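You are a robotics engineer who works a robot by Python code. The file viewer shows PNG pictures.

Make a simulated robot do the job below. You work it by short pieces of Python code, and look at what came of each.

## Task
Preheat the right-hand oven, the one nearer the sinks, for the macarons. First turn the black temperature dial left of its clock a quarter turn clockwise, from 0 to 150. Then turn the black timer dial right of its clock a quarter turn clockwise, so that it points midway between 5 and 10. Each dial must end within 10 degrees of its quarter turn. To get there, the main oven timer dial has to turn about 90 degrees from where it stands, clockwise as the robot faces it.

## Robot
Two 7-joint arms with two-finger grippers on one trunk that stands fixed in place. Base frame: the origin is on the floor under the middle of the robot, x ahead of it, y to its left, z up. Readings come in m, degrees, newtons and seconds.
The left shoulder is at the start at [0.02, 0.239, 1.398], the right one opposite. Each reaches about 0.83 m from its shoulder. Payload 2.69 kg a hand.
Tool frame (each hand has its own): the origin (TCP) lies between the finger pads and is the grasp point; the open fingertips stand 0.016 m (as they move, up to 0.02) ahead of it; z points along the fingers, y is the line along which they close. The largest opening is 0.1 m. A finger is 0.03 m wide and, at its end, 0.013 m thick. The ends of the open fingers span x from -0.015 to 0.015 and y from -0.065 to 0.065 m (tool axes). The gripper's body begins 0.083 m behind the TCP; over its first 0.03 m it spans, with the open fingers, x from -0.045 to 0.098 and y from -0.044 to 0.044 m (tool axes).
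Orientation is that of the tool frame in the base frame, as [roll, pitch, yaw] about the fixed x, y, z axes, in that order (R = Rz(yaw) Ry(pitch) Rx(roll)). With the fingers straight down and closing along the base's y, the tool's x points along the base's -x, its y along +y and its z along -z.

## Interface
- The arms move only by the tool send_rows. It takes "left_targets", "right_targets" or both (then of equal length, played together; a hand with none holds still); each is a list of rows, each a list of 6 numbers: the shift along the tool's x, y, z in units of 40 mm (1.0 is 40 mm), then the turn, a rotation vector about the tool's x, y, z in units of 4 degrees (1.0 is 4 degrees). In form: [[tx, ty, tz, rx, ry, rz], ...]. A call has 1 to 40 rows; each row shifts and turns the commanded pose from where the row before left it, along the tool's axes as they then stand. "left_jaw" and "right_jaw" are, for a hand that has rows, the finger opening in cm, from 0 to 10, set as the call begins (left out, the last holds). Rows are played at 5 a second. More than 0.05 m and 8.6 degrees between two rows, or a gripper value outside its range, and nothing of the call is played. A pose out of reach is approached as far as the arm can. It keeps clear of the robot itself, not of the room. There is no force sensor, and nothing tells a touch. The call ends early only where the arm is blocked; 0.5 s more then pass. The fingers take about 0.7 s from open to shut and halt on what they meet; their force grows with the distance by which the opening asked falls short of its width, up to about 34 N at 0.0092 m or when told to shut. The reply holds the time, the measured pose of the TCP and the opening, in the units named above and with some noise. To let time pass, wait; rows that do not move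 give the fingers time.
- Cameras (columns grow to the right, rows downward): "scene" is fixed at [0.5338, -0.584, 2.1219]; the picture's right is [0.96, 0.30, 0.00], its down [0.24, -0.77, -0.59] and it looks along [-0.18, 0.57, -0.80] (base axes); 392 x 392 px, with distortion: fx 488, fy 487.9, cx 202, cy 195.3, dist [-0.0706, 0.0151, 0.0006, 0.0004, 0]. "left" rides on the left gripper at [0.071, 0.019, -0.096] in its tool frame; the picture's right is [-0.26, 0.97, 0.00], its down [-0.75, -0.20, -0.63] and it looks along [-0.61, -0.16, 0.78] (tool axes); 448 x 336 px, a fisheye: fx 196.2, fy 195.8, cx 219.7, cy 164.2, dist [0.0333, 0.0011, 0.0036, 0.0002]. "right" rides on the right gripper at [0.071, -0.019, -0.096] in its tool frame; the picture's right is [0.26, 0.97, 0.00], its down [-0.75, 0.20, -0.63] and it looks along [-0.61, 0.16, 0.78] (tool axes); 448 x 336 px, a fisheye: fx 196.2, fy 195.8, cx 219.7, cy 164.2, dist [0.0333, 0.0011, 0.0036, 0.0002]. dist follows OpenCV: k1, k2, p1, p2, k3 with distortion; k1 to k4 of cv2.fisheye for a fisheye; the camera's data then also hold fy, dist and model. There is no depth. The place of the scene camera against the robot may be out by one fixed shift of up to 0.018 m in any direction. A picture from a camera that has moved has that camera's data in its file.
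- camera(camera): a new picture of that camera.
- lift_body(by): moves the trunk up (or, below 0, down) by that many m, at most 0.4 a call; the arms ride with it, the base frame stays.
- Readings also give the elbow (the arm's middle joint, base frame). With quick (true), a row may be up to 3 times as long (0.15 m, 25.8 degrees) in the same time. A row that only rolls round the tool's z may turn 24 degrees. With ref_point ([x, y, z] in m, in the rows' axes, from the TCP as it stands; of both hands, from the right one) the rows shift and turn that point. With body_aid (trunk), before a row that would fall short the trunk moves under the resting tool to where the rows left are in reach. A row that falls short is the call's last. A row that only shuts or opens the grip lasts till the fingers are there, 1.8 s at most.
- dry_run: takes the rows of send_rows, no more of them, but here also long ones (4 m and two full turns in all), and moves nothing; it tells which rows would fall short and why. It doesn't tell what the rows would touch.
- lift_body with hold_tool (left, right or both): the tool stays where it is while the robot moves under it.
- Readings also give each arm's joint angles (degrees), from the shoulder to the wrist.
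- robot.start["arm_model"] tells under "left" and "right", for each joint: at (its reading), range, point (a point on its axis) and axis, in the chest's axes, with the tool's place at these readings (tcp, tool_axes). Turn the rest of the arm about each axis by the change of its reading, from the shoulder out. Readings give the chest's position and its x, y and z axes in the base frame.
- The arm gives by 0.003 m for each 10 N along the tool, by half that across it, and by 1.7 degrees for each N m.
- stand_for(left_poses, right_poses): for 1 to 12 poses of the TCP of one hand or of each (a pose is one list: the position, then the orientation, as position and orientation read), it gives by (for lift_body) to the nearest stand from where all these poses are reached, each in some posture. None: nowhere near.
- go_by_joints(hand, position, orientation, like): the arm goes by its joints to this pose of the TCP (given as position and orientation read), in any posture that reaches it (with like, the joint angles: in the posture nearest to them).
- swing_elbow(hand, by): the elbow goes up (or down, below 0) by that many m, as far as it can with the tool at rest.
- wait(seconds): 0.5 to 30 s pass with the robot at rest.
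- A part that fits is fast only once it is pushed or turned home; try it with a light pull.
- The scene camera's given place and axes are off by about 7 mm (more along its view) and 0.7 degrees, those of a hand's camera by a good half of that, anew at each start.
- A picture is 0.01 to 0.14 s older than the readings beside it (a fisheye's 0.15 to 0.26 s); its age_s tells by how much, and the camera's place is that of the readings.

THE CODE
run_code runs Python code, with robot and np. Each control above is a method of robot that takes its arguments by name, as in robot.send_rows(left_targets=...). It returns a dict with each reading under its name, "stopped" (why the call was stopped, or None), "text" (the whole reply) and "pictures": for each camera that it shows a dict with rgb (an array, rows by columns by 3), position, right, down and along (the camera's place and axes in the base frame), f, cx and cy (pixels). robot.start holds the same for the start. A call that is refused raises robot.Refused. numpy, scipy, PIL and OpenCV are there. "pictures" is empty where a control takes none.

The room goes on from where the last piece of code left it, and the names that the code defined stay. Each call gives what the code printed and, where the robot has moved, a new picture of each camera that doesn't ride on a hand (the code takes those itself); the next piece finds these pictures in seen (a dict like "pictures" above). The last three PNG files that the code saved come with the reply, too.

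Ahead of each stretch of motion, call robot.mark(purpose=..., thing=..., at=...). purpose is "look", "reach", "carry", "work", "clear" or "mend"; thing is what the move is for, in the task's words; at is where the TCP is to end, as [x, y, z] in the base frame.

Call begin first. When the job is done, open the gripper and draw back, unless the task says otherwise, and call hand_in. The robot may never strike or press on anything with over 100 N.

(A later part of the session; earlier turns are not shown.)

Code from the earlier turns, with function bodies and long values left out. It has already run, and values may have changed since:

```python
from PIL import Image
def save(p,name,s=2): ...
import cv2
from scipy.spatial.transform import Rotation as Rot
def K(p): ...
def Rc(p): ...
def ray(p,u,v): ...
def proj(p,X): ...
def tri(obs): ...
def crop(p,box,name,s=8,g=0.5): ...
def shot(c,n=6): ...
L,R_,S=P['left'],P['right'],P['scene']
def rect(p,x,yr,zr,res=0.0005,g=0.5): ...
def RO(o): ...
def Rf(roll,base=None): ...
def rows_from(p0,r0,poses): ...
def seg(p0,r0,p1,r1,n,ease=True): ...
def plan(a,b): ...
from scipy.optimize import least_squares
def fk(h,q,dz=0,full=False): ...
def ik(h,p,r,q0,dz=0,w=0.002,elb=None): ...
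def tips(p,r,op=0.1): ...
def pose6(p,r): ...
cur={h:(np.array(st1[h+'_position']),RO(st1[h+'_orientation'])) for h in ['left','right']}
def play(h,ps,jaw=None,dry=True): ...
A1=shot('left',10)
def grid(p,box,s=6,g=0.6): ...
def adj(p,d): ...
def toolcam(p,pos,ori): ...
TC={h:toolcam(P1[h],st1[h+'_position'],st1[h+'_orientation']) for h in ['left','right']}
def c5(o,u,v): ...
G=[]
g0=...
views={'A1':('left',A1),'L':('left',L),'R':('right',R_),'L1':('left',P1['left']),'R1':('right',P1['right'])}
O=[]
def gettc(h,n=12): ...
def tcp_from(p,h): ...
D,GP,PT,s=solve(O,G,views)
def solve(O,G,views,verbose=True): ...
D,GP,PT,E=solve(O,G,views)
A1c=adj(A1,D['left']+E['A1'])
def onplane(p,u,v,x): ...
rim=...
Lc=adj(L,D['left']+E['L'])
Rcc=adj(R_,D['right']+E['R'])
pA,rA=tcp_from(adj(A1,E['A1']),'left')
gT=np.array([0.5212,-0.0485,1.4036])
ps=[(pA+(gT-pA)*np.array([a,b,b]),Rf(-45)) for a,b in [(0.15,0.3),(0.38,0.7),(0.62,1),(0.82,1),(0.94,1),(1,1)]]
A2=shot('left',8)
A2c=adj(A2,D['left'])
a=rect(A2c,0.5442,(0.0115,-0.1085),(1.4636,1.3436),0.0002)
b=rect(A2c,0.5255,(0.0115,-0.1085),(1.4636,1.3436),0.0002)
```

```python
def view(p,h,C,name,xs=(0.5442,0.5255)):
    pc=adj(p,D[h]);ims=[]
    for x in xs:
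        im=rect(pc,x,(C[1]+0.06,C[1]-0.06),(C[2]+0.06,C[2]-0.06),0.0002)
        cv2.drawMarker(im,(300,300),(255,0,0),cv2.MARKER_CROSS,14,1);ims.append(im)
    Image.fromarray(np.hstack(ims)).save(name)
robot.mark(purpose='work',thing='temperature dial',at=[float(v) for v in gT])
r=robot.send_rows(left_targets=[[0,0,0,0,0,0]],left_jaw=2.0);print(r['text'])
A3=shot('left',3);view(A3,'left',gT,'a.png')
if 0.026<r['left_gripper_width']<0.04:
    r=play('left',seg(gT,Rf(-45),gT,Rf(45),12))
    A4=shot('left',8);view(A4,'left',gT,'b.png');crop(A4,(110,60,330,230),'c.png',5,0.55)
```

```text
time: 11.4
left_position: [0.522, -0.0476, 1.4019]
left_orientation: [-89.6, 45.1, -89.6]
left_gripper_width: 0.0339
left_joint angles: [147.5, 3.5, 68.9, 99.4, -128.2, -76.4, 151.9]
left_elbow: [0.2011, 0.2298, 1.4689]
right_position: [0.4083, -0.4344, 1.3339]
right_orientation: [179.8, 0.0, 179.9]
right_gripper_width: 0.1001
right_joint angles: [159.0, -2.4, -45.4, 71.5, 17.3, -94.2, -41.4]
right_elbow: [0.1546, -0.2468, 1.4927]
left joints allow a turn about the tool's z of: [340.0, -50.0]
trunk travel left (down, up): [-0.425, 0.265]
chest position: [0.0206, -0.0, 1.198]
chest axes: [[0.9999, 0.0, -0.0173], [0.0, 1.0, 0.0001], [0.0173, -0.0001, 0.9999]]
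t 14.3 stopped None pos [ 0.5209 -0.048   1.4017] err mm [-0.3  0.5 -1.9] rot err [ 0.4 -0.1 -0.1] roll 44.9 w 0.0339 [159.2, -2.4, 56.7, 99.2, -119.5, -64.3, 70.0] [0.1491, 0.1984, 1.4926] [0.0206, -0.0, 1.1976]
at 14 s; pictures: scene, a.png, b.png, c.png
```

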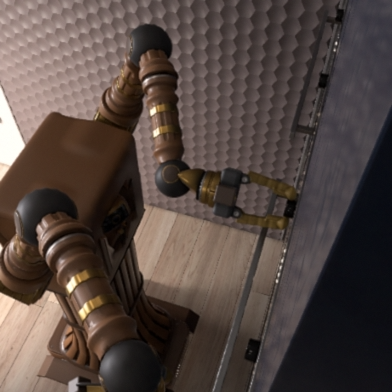

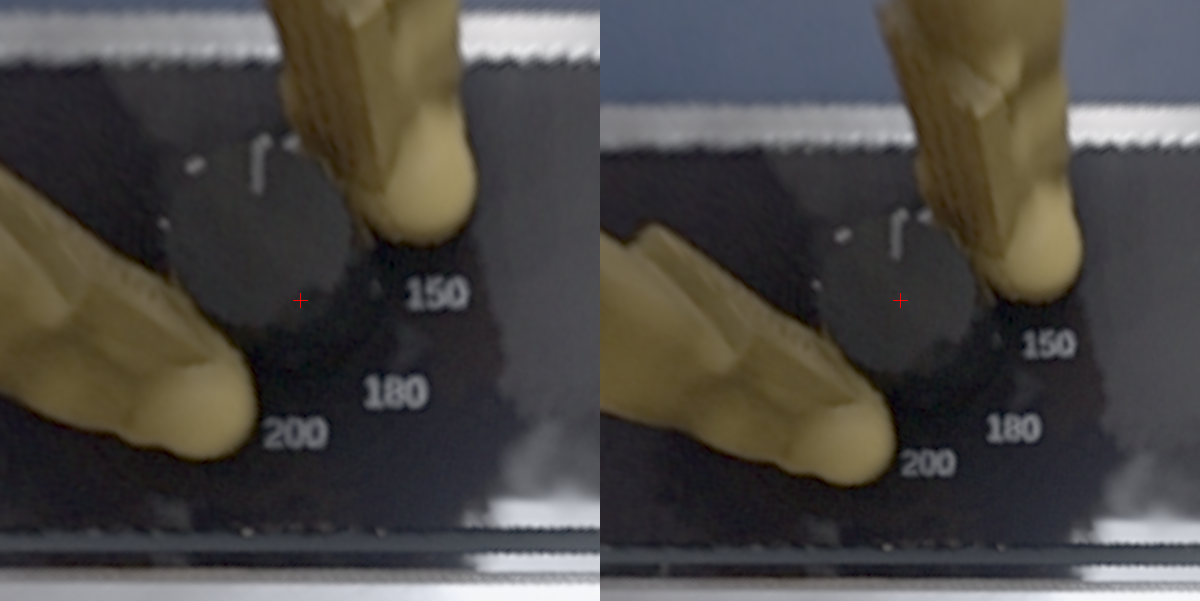

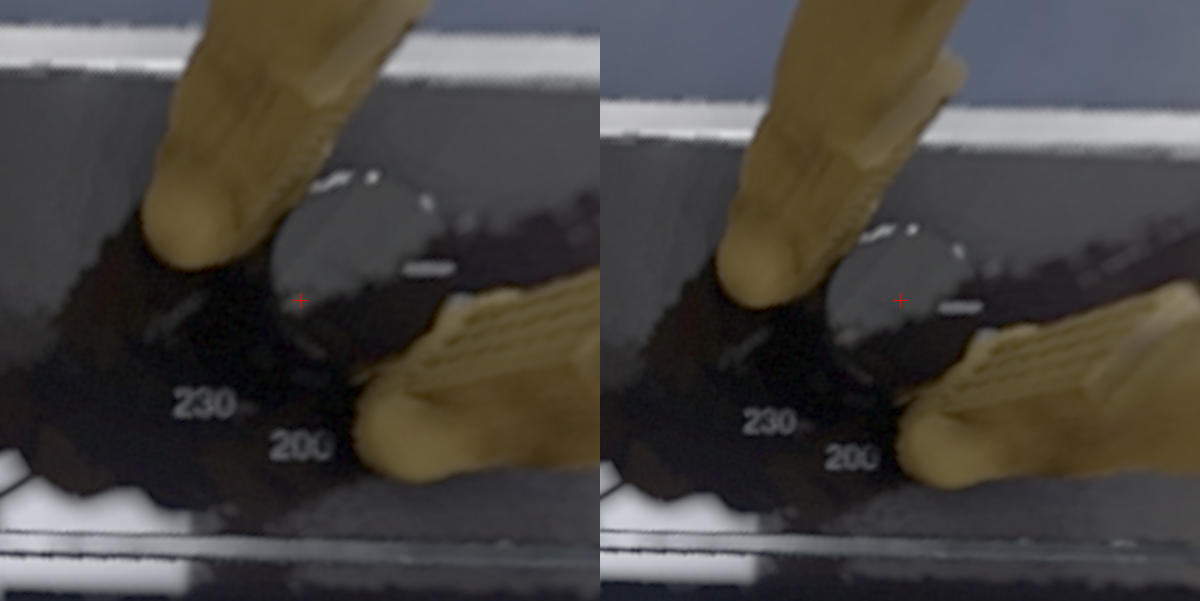

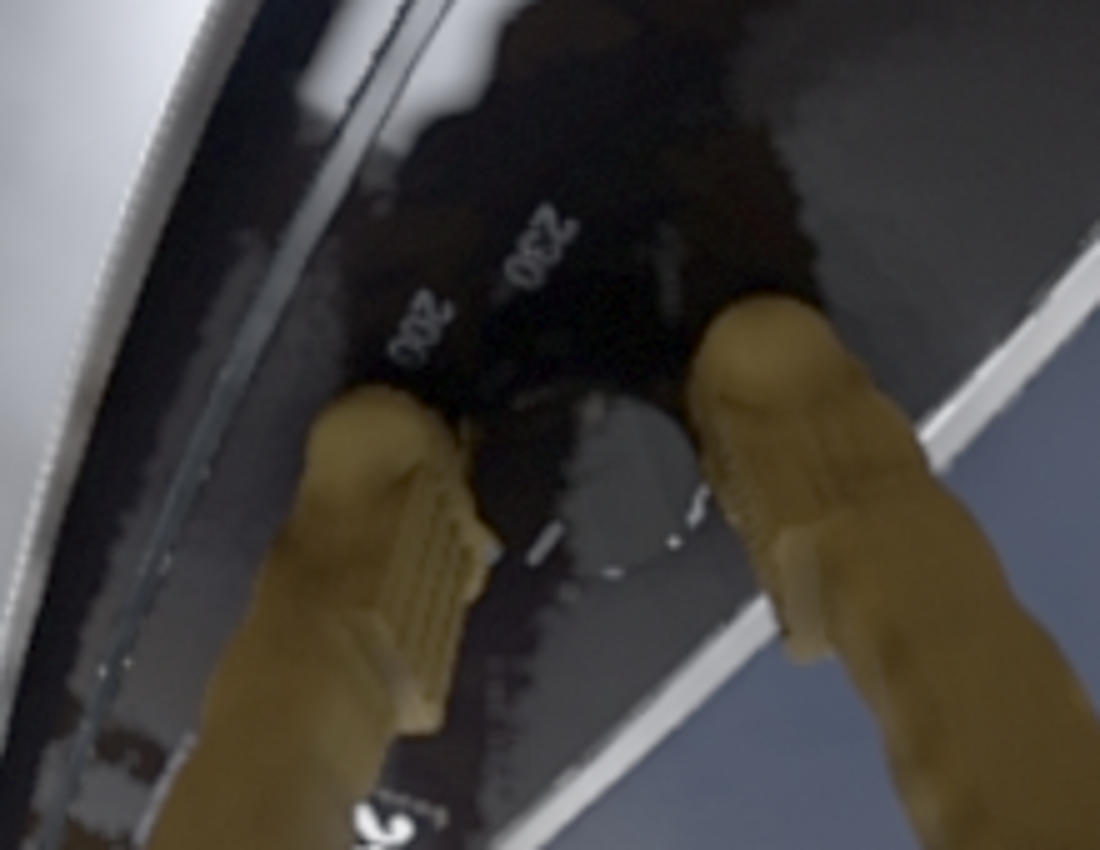

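```python
back=gT-[0.10,0,0]
robot.mark(purpose='clear',thing='temperature dial',at=[float(v) for v in back])
r=play('left',[(gT,Rf(45))]*3+seg(gT,Rf(45),back,Rf(45),6),jaw=6)
A5=shot('left',8);view(A5,'left',gT,'a.png')
# plan the right hand
gM=np.array([0.5212,-0.3204,1.4038]);preM=gM-[0.06,0,0]
cur['right']=(np.array(r['right_position']),RO(r['right_orientation']));print(r['text'])
for a in [-45,-35,-55,-25]:
  for n in [18,20]:
    ps=seg(*cur['right'],preM,Rf(a),n)
    full=ps+seg(preM,Rf(a),gM,Rf(a),4)+seg(gM,Rf(a),gM,Rf(a+90),12,False)+seg(gM,Rf(a+90),gM-[0.1,0,0],Rf(a+90),4)
    print(a,n,robot.dry_run(right_targets=rows_from(*cur['right'],full))['text'][:200])
```

```text
t 17.0 stopped None pos [ 0.421  -0.048   1.4013] err mm [-0.2  0.5 -2.3] rot err [-0.1 -0.4  0.2] roll 45.2 w 0.06 [157.0, 4.5, 75.6, 113.0, -118.8, -85.5, 67.6] [0.152, 0.2345, 1.4933] [0.0204, -0.0, 1.1976]
time: 17.0
left_position: [0.421, -0.048, 1.4013]
left_orientation: [89.5, 44.8, 89.4]
left_gripper_width: 0.06
left_joint angles: [157.0, 4.5, 75.6, 113.0, -118.8, -85.5, 67.6]
left_elbow: [0.152, 0.2345, 1.4933]
right_position: [0.408, -0.4345, 1.3336]
right_orientation: [179.8, 0.0, 179.9]
right_gripper_width: 0.1001
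right_joint angles: [159.0, -2.4, -45.4, 71.5, 17.3, -94.2, -41.4]
right_elbow: [0.1546, -0.2468, 1.4927]
left joints allow a turn about the tool's z of: [240.0, -140.0]
trunk travel left (down, up): [-0.425, 0.265]
chest position: [0.0204, -0.0, 1.1976]
chest axes: [[0.9999, 0.0, -0.0171], [0.0, 1.0, 0.0001], [0.0171, -0.0001, 0.9999]]
-45 18 every row is in reach
-45 20 every row is in reach
-35 18 every row is in reach
-35 20 every row is in reach
-55 18 every row is in reach
-55 20 every row is in reach
-25 18 every row is in reach
-25 20 every row is in reach
at 17 s; pictures: scene, a.png
```

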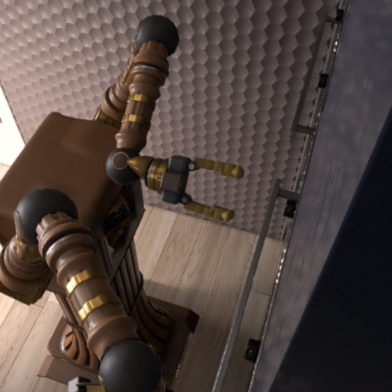

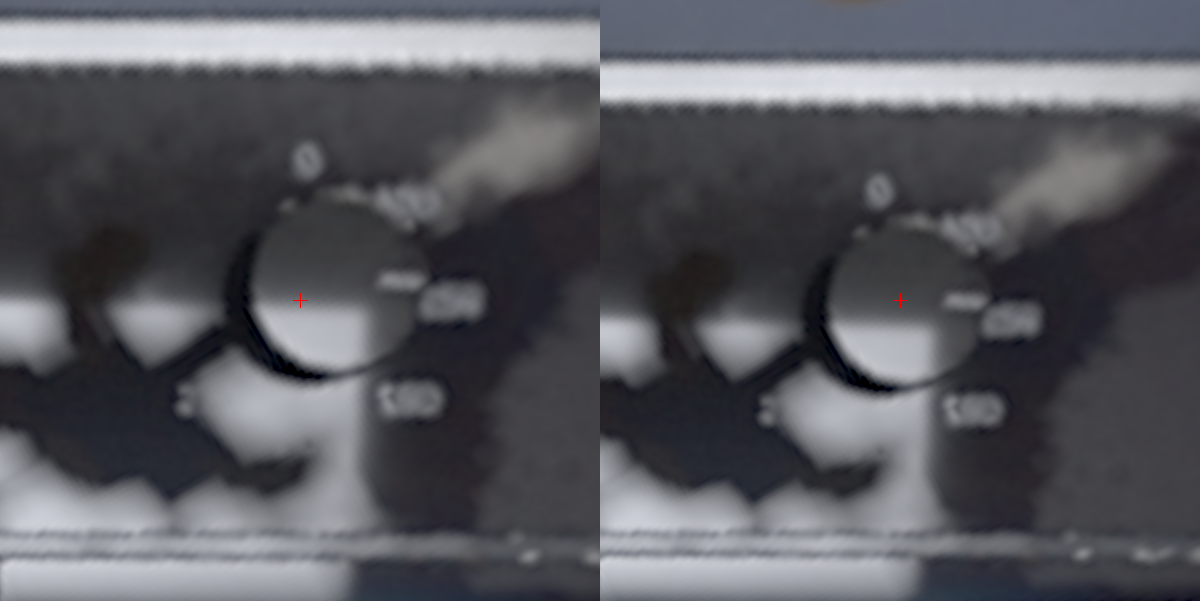

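```python
ps=seg(*cur['right'],preM,Rf(-45),18)
print('max tip x',max(tips(p,q,0.06)[:,0].max() for p,q in ps))
robot.mark(purpose='reach',thing='timer dial',at=[float(v) for v in preM])
r=play('right',ps,jaw=6)
B1=shot('right',10);crop(B1,(0,0,448,336),'a.png',3,0.55);view(B1,'right',gM,'b.png');print(tcp_from(B1,'right')[0])
Image.fromarray(grid(B1,(80,100,360,310),5)).save('c.png')
```

```text
max tip x 0.4812
t 23.9 stopped None pos [ 0.4585 -0.3192  1.4052] err mm [-2.7  1.2  1.4] rot err [-0.2 -0.1 -0. ] roll -45.0 w 0.0599 [151.4, 76.4, 72.3, 131.8, -129.5, -62.3, 21.5] [0.076, -0.548, 1.2825] [0.0203, -0.0, 1.197]
[ 0.45833376 -0.3188339   1.40373448]
at 24 s; pictures: scene, a.png, b.png, c.png
```

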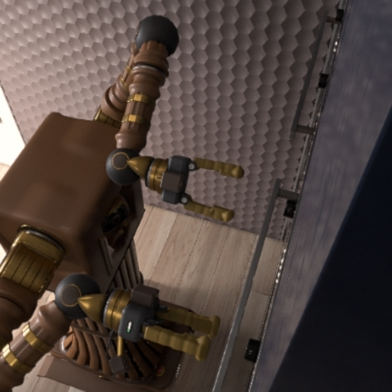

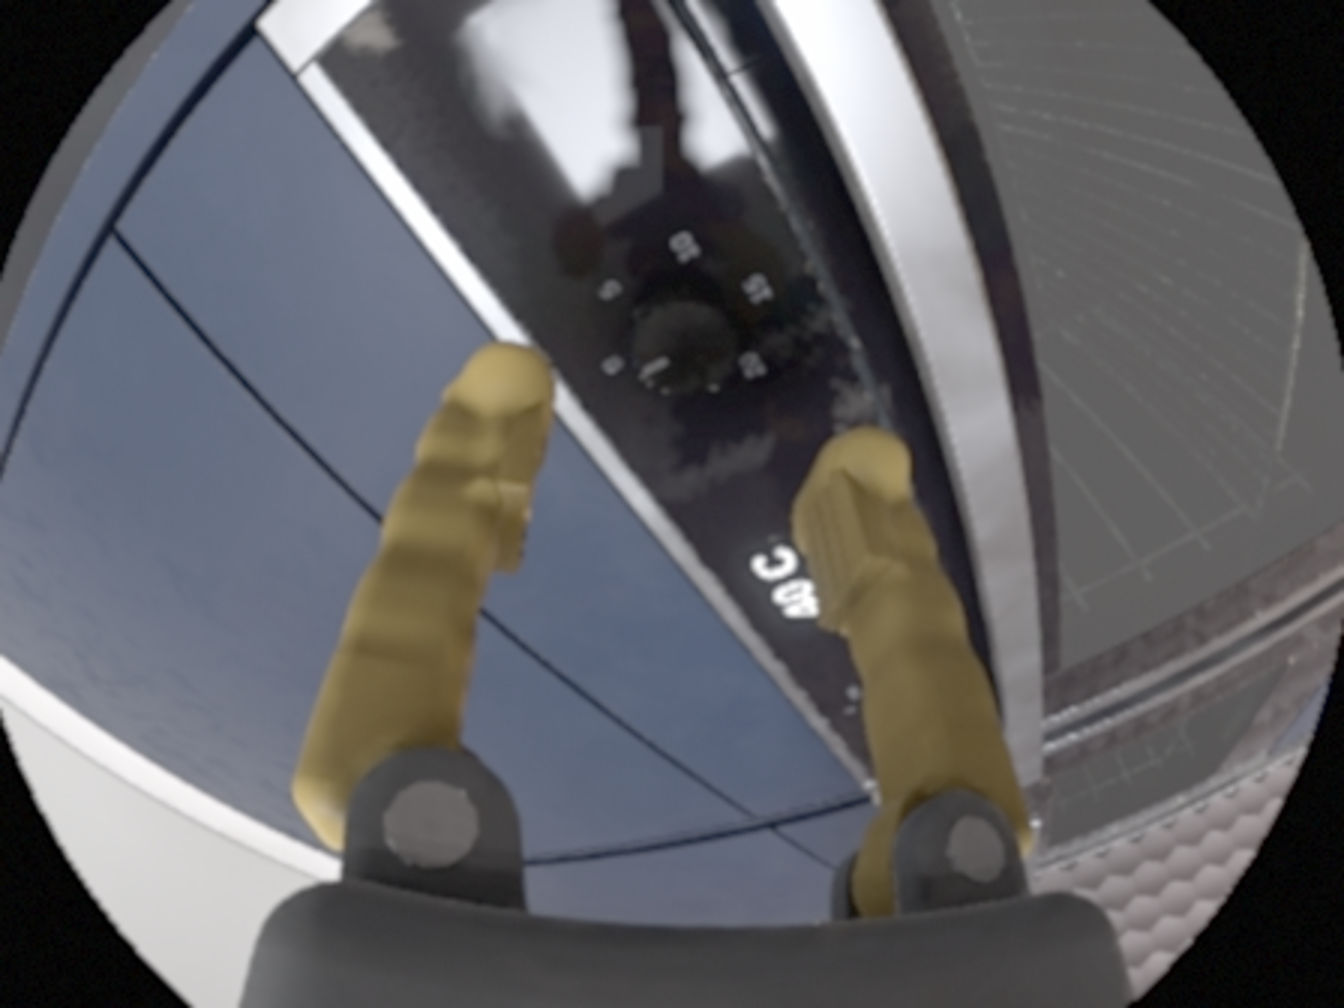

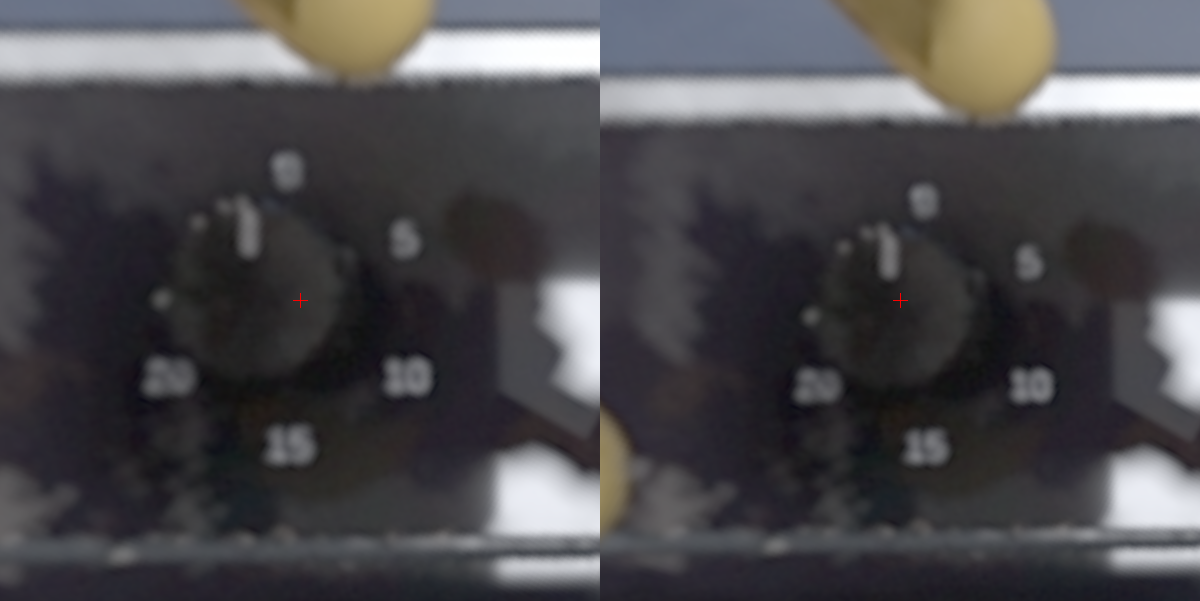

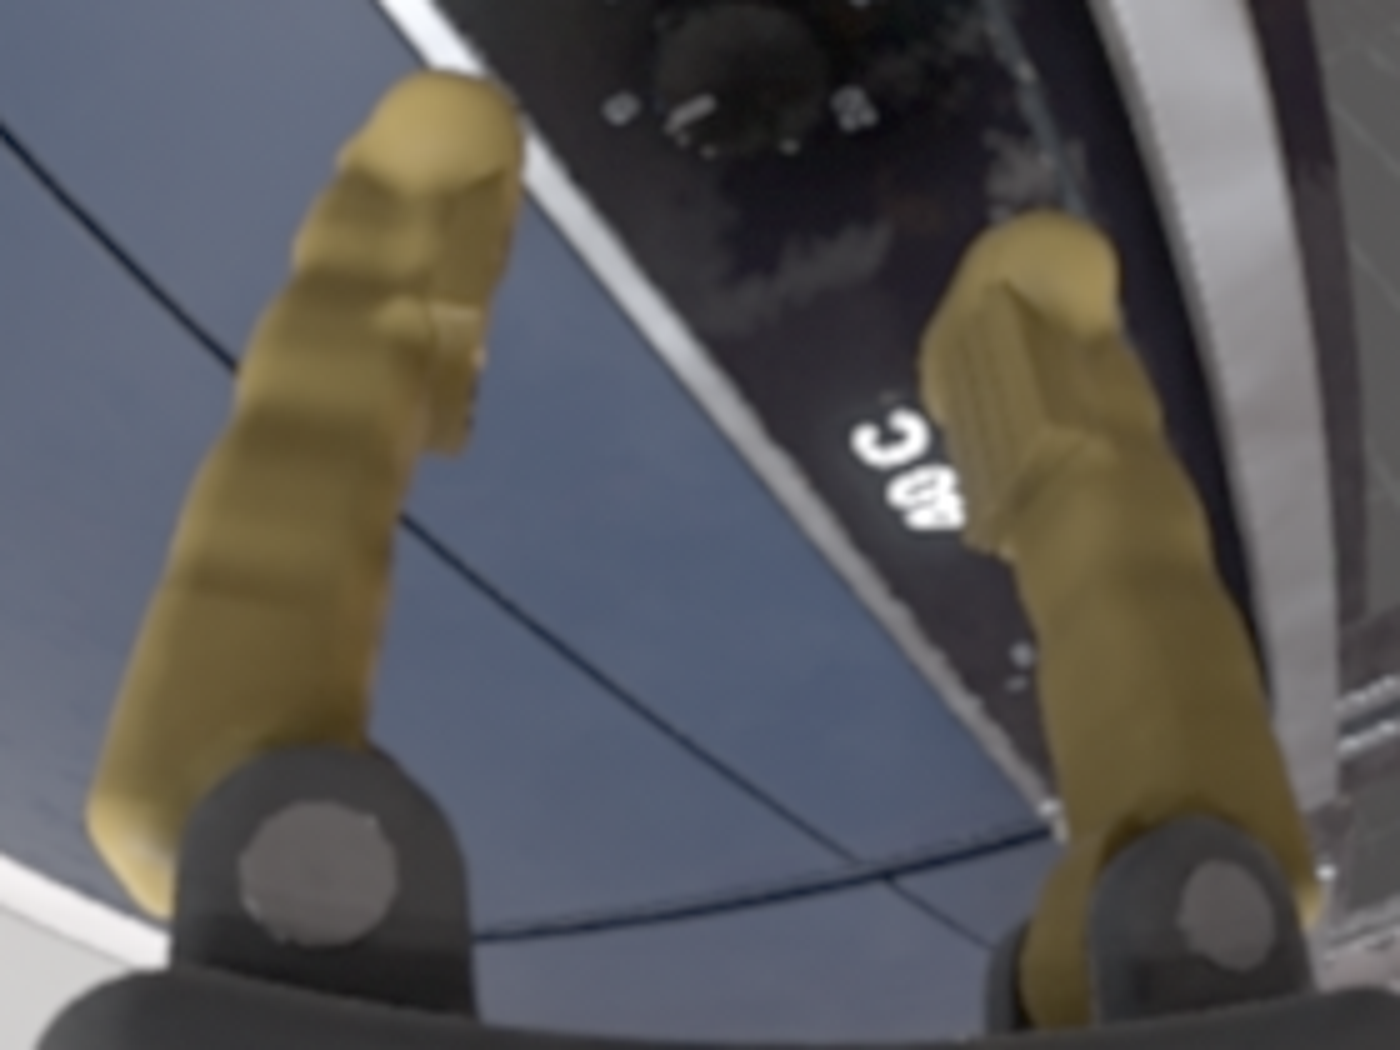

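```python
O2=list(O);views2=dict(views)
for v,h,p,C,d in [('B1','right',B1,gM,dict(m0=(288,172),m5=(405,240),m10=(407,377),m15=(290,445),m20=(168,378))),
   ('A2','left',A2,gT,dict(t150=(437,292),t180=(395,390),t200=(294,431))),
   ('A4','left',A4,gT,dict(t230=(204,403),t200=(300,445))),
   ('A5','left',A5,gT,dict(t0=(308,161),t150=(452,302),t180=(410,401)))]:
    views2[v]=(h,p)
    for n,(c,rw) in d.items():
        O2.append((v,n,proj(adj(p,D[h]),[0.5442,C[1]+0.06-0.0002*c,C[2]+0.06-0.0002*rw])[0]))
G2=list(G)
for sy,l in {-1:[(446,135),(478,311),(465,452),(512,162)],1:[(1058,270),(1050,432),(968,542),(1003,285)]}.items():
    for (nm,sx),uv in zip([('ball6',1),('rear6',1),('rear6',-1),('front6',1)],l): G2.append(('right',nm,sx,sy,c5((80,100),*uv)))
Dn,GP,PT,En=solve(O2,G2,views2)
for v in En: print(v,np.round(tcp_from(adj(views2[v][1],En[v]),views2[v][0])[0],4))
```

```text
rms 0.6104708904767194 max 1.925345170546488 plane [5.43733087e-01 7.89052729e-05] sd [0.00060976 0.00329789]
left [-5.1 -2.3 -7.5] [ 0.29  0.08 -0.07] sd [0.3 0.8 1. ]
right [-5.7 -3.3 -1.1] [ 0.19 -0.05 -0.15] sd [0.3 0.8 1. ]
ball10 [0.0117 0.0619 0.0084]
ball6 [0.0119 0.0414 0.0108]
disc [ 0.0122  0.0326 -0.0765]
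front10 [0.0106 0.0519 0.0062]
front6 [0.01   0.033  0.0082]
rear10 [ 0.01    0.0437 -0.0221]
rear6 [ 0.0104  0.0313 -0.0204]
c1 [ 0.5437 -0.1622  1.4203] [0.7 0.6]
c2 [ 0.5437 -0.1734  1.4205] [0.7 0.6]
m0 [ 0.5437 -0.3199  1.4297] [0.8 0.8]
m10 [ 0.5437 -0.3438  1.3886] [0.8 0.8]
m15 [ 0.5437 -0.3203  1.3751] [0.8 0.8]
m20 [ 0.5437 -0.2963  1.3886] [0.8 0.8]
m5 [ 0.5437 -0.3434  1.4159] [0.8 0.8]
t0 [ 0.5437 -0.0482  1.4301] [0.5 0.6]
t100 [ 0.5437 -0.068   1.4221] [0.6 0.6]
t150 [ 0.5437 -0.0763  1.4026] [0.5 0.6]
t180 [ 0.5437 -0.068   1.3831] [0.5 0.6]
t200 [ 0.5437 -0.0481  1.375 ] [0.5 0.6]
t230 [ 0.5437 -0.0288  1.3832] [0.5 0.6]
A1 [ 0.4599 -0.0438  1.4036]
L [ 0.3636 -0.0158  1.5381]
R [ 0.408  -0.4355  1.5342]
L1 [ 0.3625 -0.0143  1.3369]
R1 [ 0.4081 -0.4346  1.3335]
B1 [ 0.4583 -0.3196  1.4043]
A2 [ 0.5195 -0.0477  1.4028]
A4 [ 0.5201 -0.0499  1.4031]
A5 [ 0.4202 -0.0483  1.4027]
at 24 s; pictures: none, as the robot has not moved
```

```python
D=Dn
pB,rB=tcp_from(adj(B1,En['B1']),'right')
cur['right']=(pB,cur['right'][1])
gM=np.array([0.5205,-0.3200,1.4025])
ps=[(pB+(gM-pB)*np.array([a,b,b]),Rf(-45)) for a,b in [(0.15,0.3),(0.38,0.7),(0.62,1),(0.82,1),(0.94,1),(1,1)]]
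full=ps+seg(gM,Rf(-45),gM,Rf(45),12)+seg(gM,Rf(45),gM-[0.1,0,0],Rf(45),6)
t=robot.dry_run(right_targets=rows_from(*cur['right'],full))['text'];print(t)
if 'every row' in t:
    robot.mark(purpose='reach',thing='timer dial',at=[float(v) for v in gM])
    r=play('right',ps,jaw=5)
    B2=shot('right',8);view(B2,'right',gM,'b.png',(0.5437,0.525));print(tcp_from(B2,'right')[0]);crop(B2,(110,60,330,230),'a.png',6,0.55)
```

```text
every row is in reach
t 25.7 stopped None pos [ 0.5193 -0.3195  1.4035] err mm [-1.2  0.5  1. ] rot err [-0.4 -0.1 -0. ] roll -45.0 w 0.0502 [142.6, 70.3, 72.6, 122.3, -136.0, -55.9, 23.8] [0.1095, -0.5326, 1.3019] [0.0208, 0.0005, 1.1999]
[ 0.52068552 -0.32042684  1.40344683]
at 26 s; pictures: scene, b.png, a.png
```

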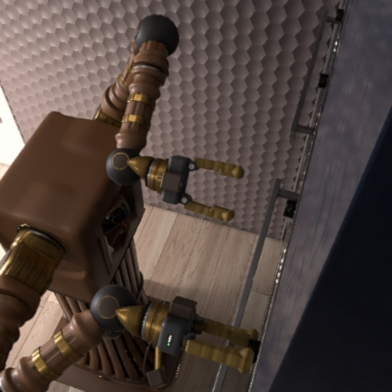

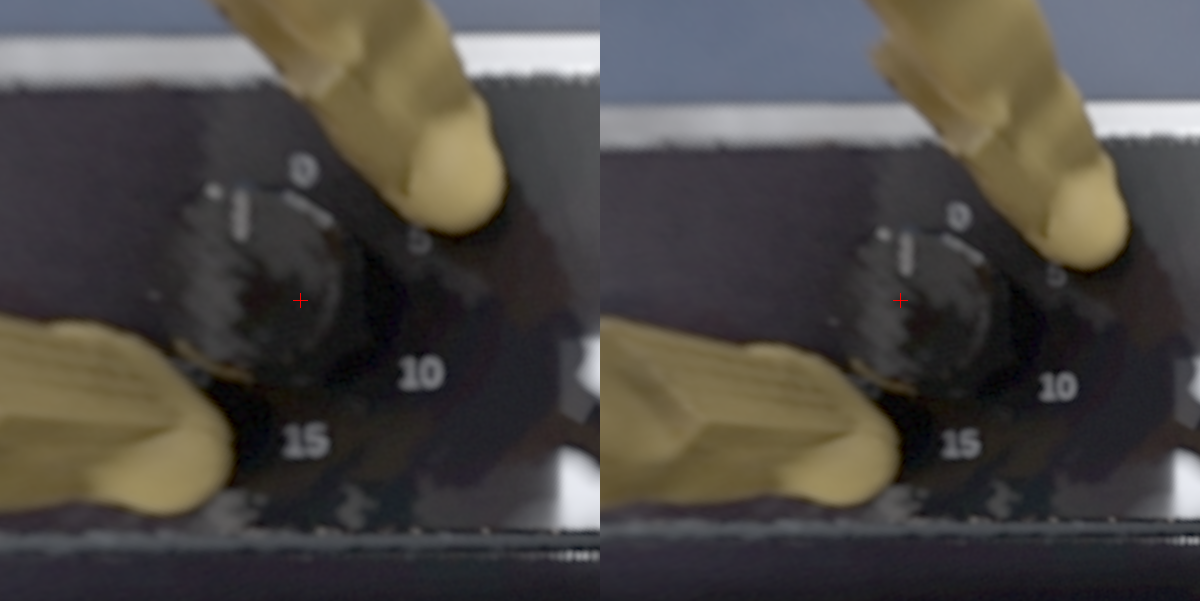

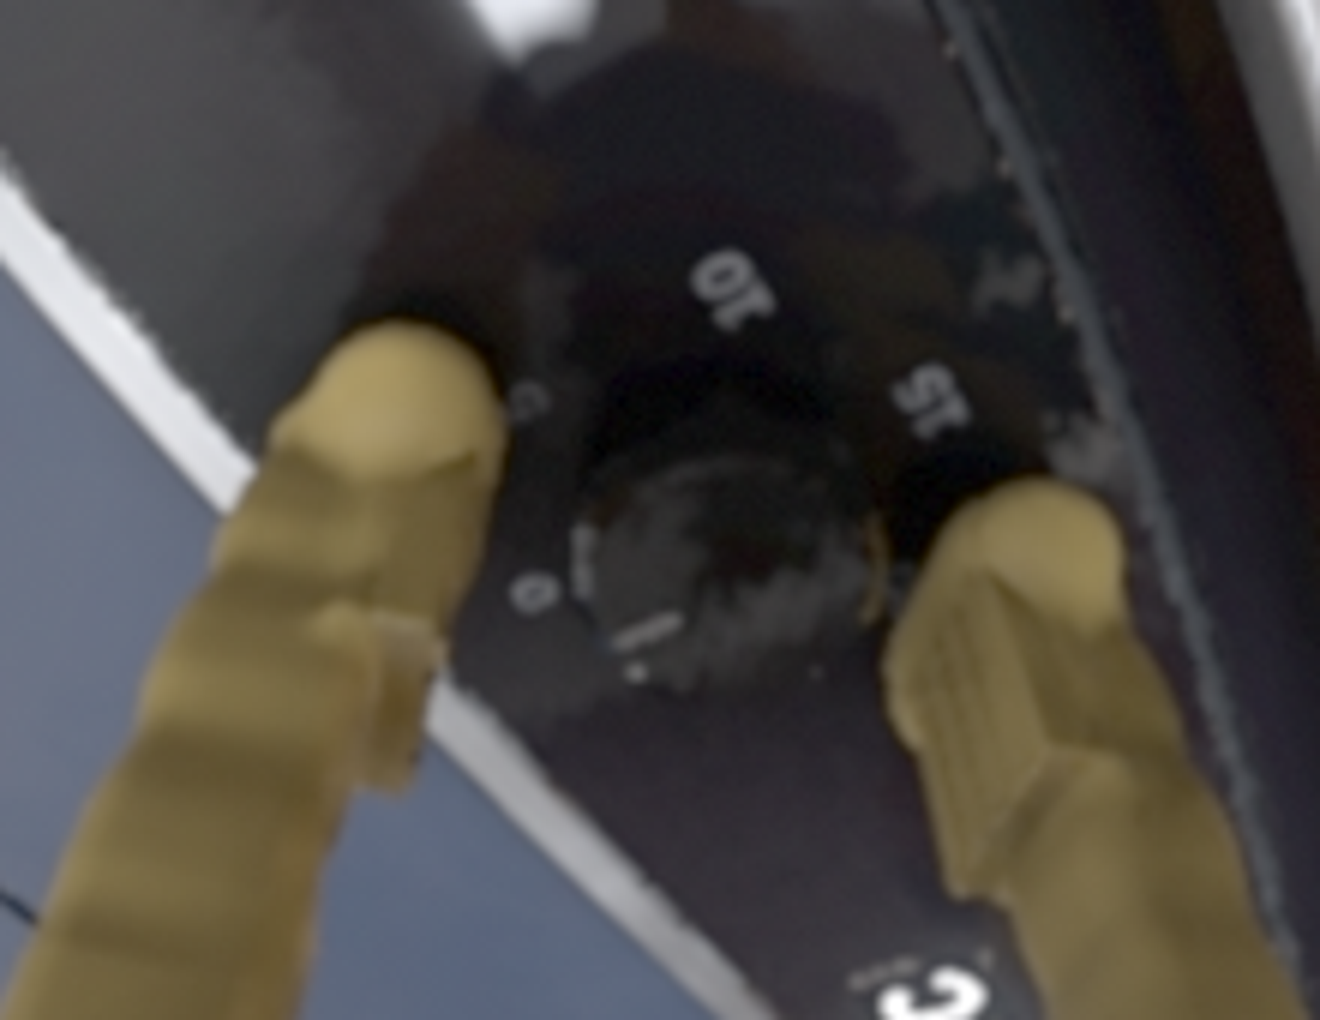

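```python
gM2=gM+[0.001,0,-0.0013]
robot.mark(purpose='work',thing='timer dial',at=[float(v) for v in gM2])
r=play('right',[(gM2,Rf(-45))],jaw=2.0,dry=False)
B3=shot('right',3);view(B3,'right',gM,'a.png',(0.5437,0.525))
if 0.029<r['right_gripper_width']<0.038:
    r=play('right',seg(gM2,Rf(-45),gM2,Rf(45),12))
    B4=shot('right',8);view(B4,'right',gM,'b.png',(0.5437,0.525));crop(B4,(110,60,330,230),'c.png',5,0.55)
```

```text
t 26.4 stopped None pos [ 0.5216 -0.3201  1.401 ] err mm [ 0.1 -0.1 -0.2] rot err [-0.2 -0.1 -0. ] roll -45.0 w 0.0339 [142.3, 70.4, 72.5, 122.5, -136.7, -55.9, 24.4] [0.1115, -0.5311, 1.3015] [0.021, 0.0005, 1.1999]
t 29.2 stopped None pos [ 0.5217 -0.3177  1.4021] err mm [0.2 2.3 0.9] rot err [-0.2  0.2 -0.2] roll 44.8 w 0.0339 [131.4, 71.0, 85.1, 122.6, -136.8, -58.6, 110.9] [0.1236, -0.534, 1.2854] [0.0209, 0.0007, 1.1999]
at 29 s; pictures: scene, a.png, b.png, c.png
```

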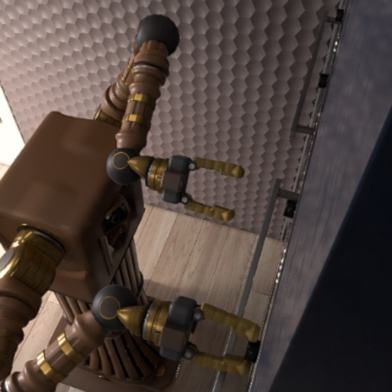

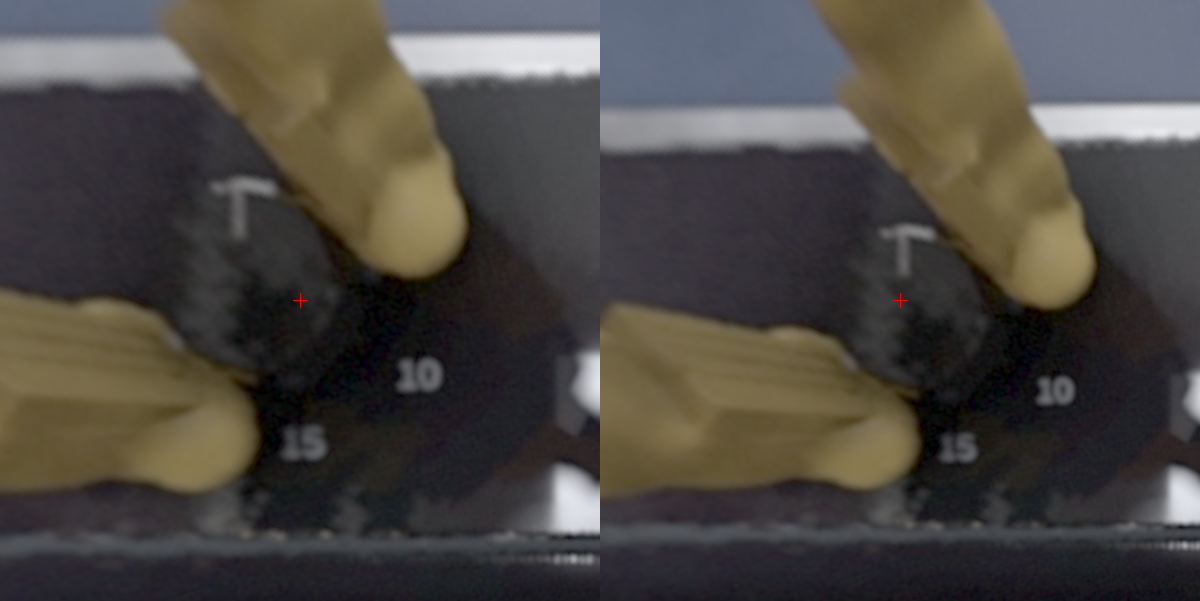

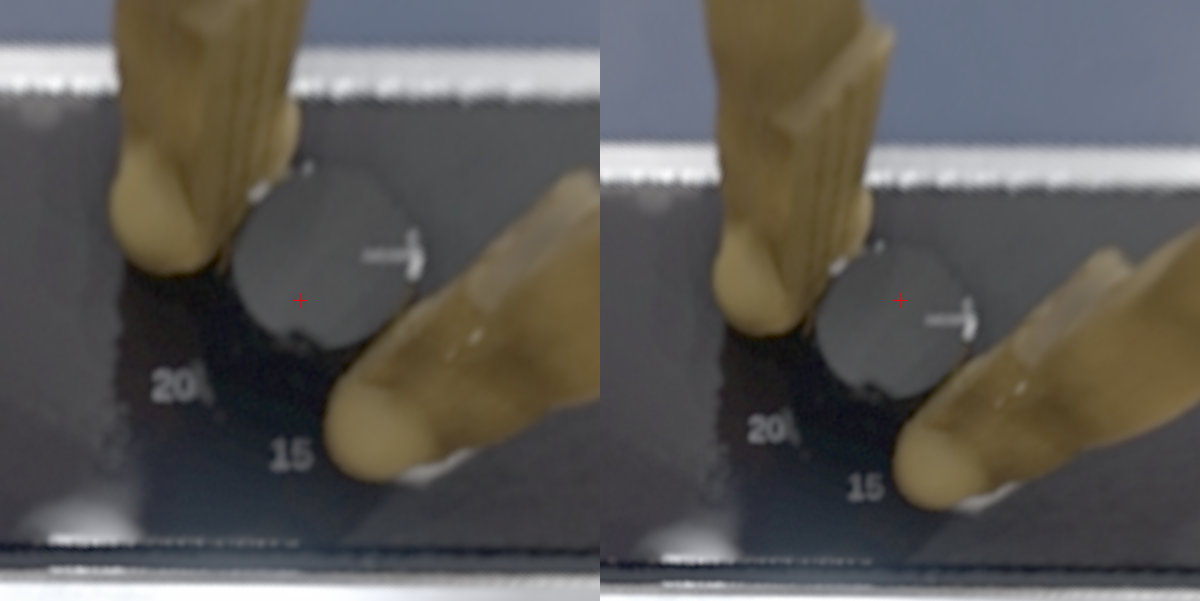

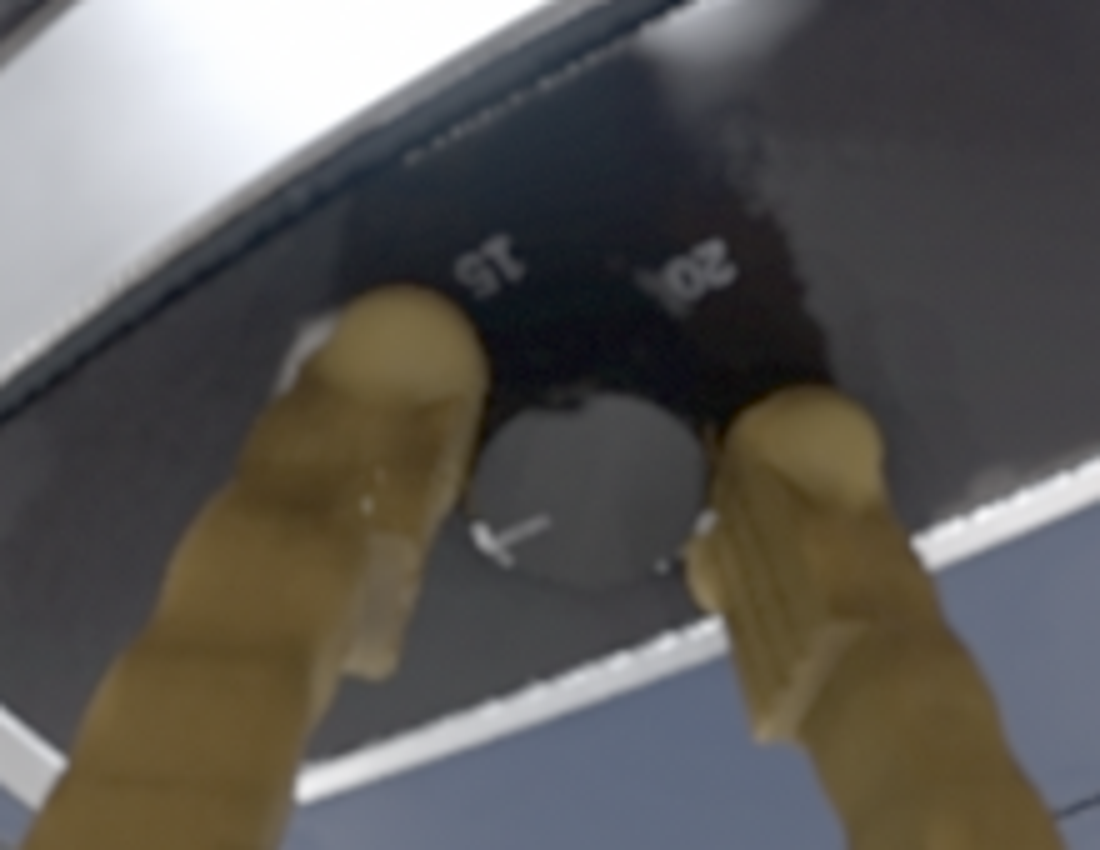

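```python
back=gM2-[0.10,0,0]
robot.mark(purpose='clear',thing='timer dial',at=[float(v) for v in back])
r=play('right',[(gM2,Rf(45))]*3+seg(gM2,Rf(45),back,Rf(45),6),jaw=6)
B5=shot('right',10);view(B5,'right',gM,'a.png',(0.5437,0.525))
A6=shot('left',10);view(A6,'left',gT,'b.png',(0.5437,0.525))
Image.fromarray(np.vstack([rect(adj(p,D[h]),0.5437,(0.15,-0.5),(1.48,1.28)) for h,p in [('left',A6),('right',B5)]])).save('c.png')
```

```text
t 32.0 stopped None pos [ 0.4211 -0.3203  1.4028] err mm [-0.4 -0.3  1.6] rot err [-0.1  0.2 -0.2] roll 44.8 w 0.06 [138.5, 81.1, 91.8, 137.4, -125.5, -68.8, 107.8] [0.071, -0.5534, 1.2575] [0.02, 0.0002, 1.2001]
at 32 s; pictures: scene, a.png, b.png, c.png
```

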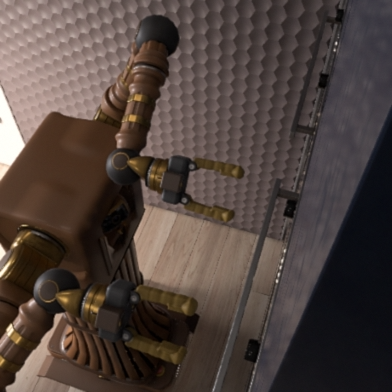

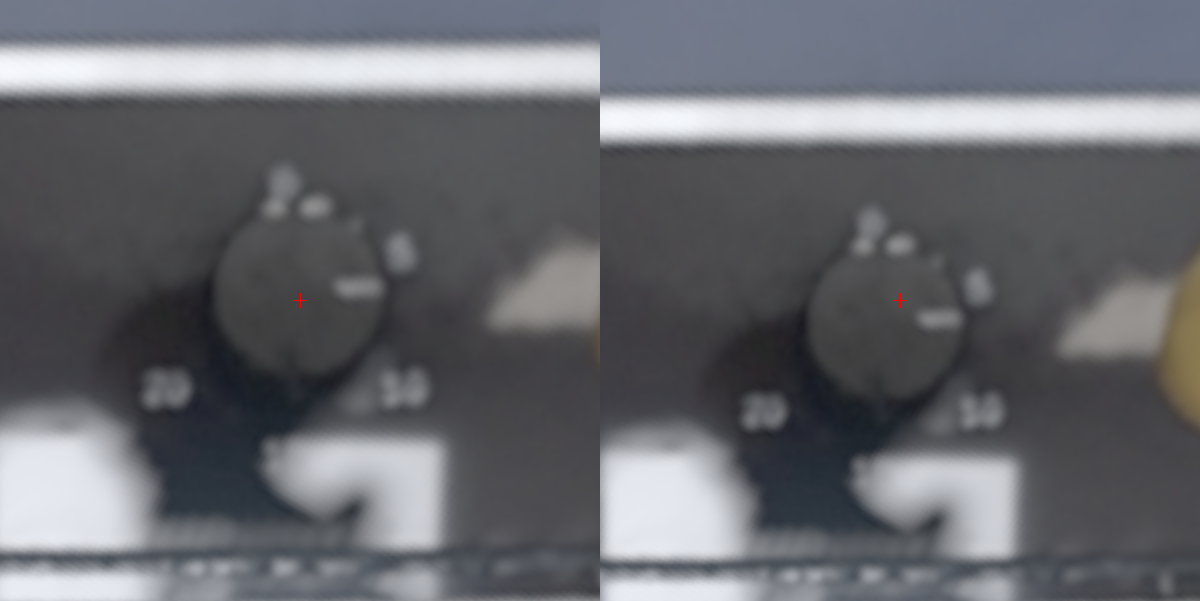

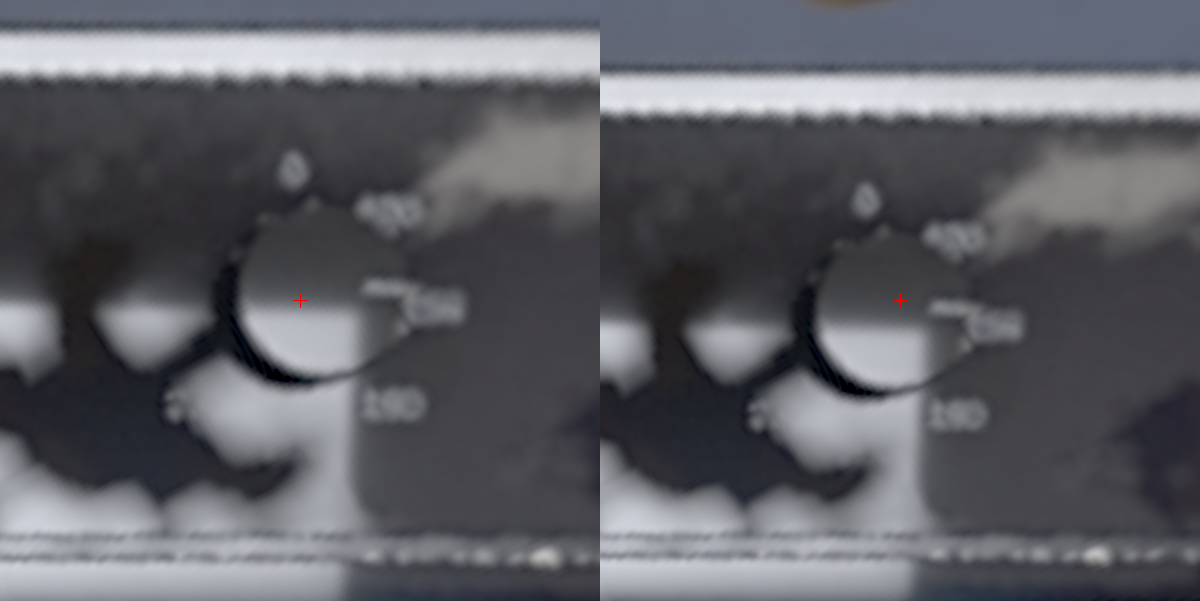

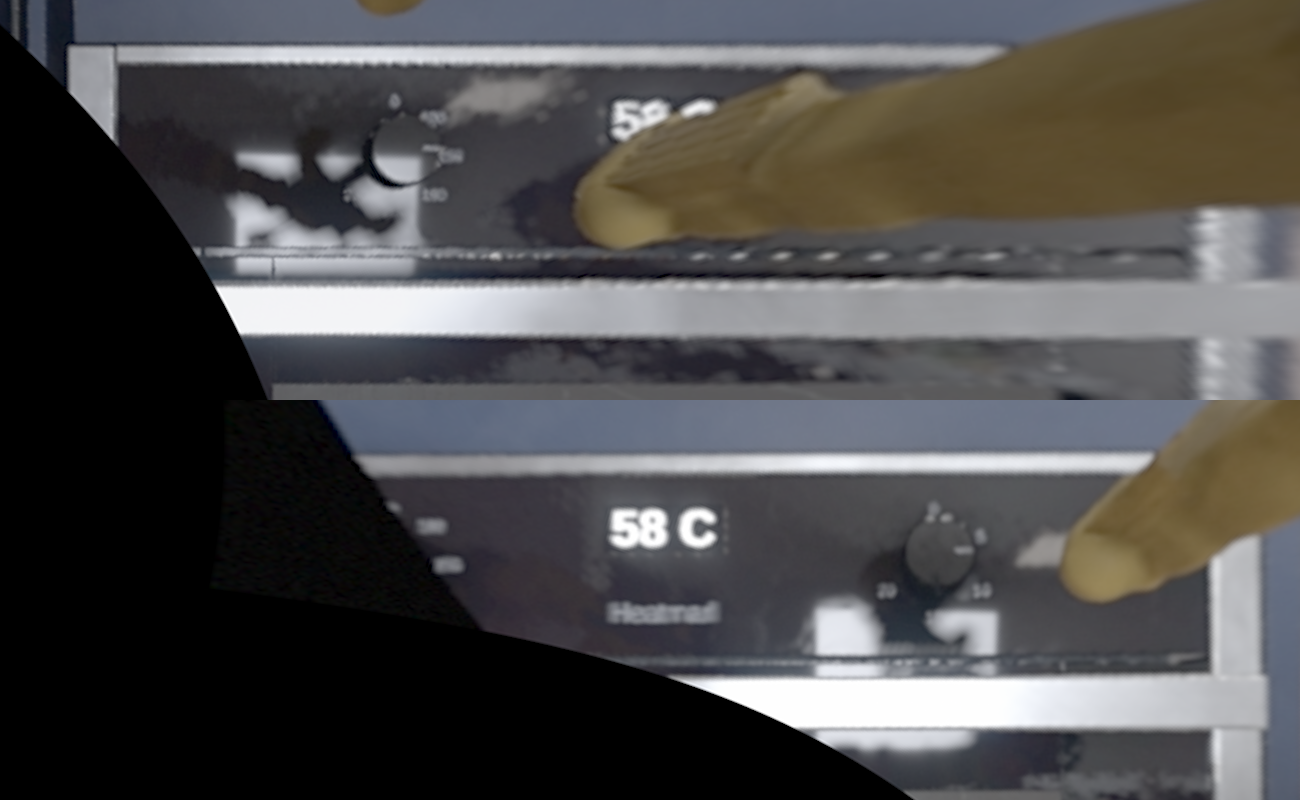

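Request:
hand_in()

```text
Handed in.
```

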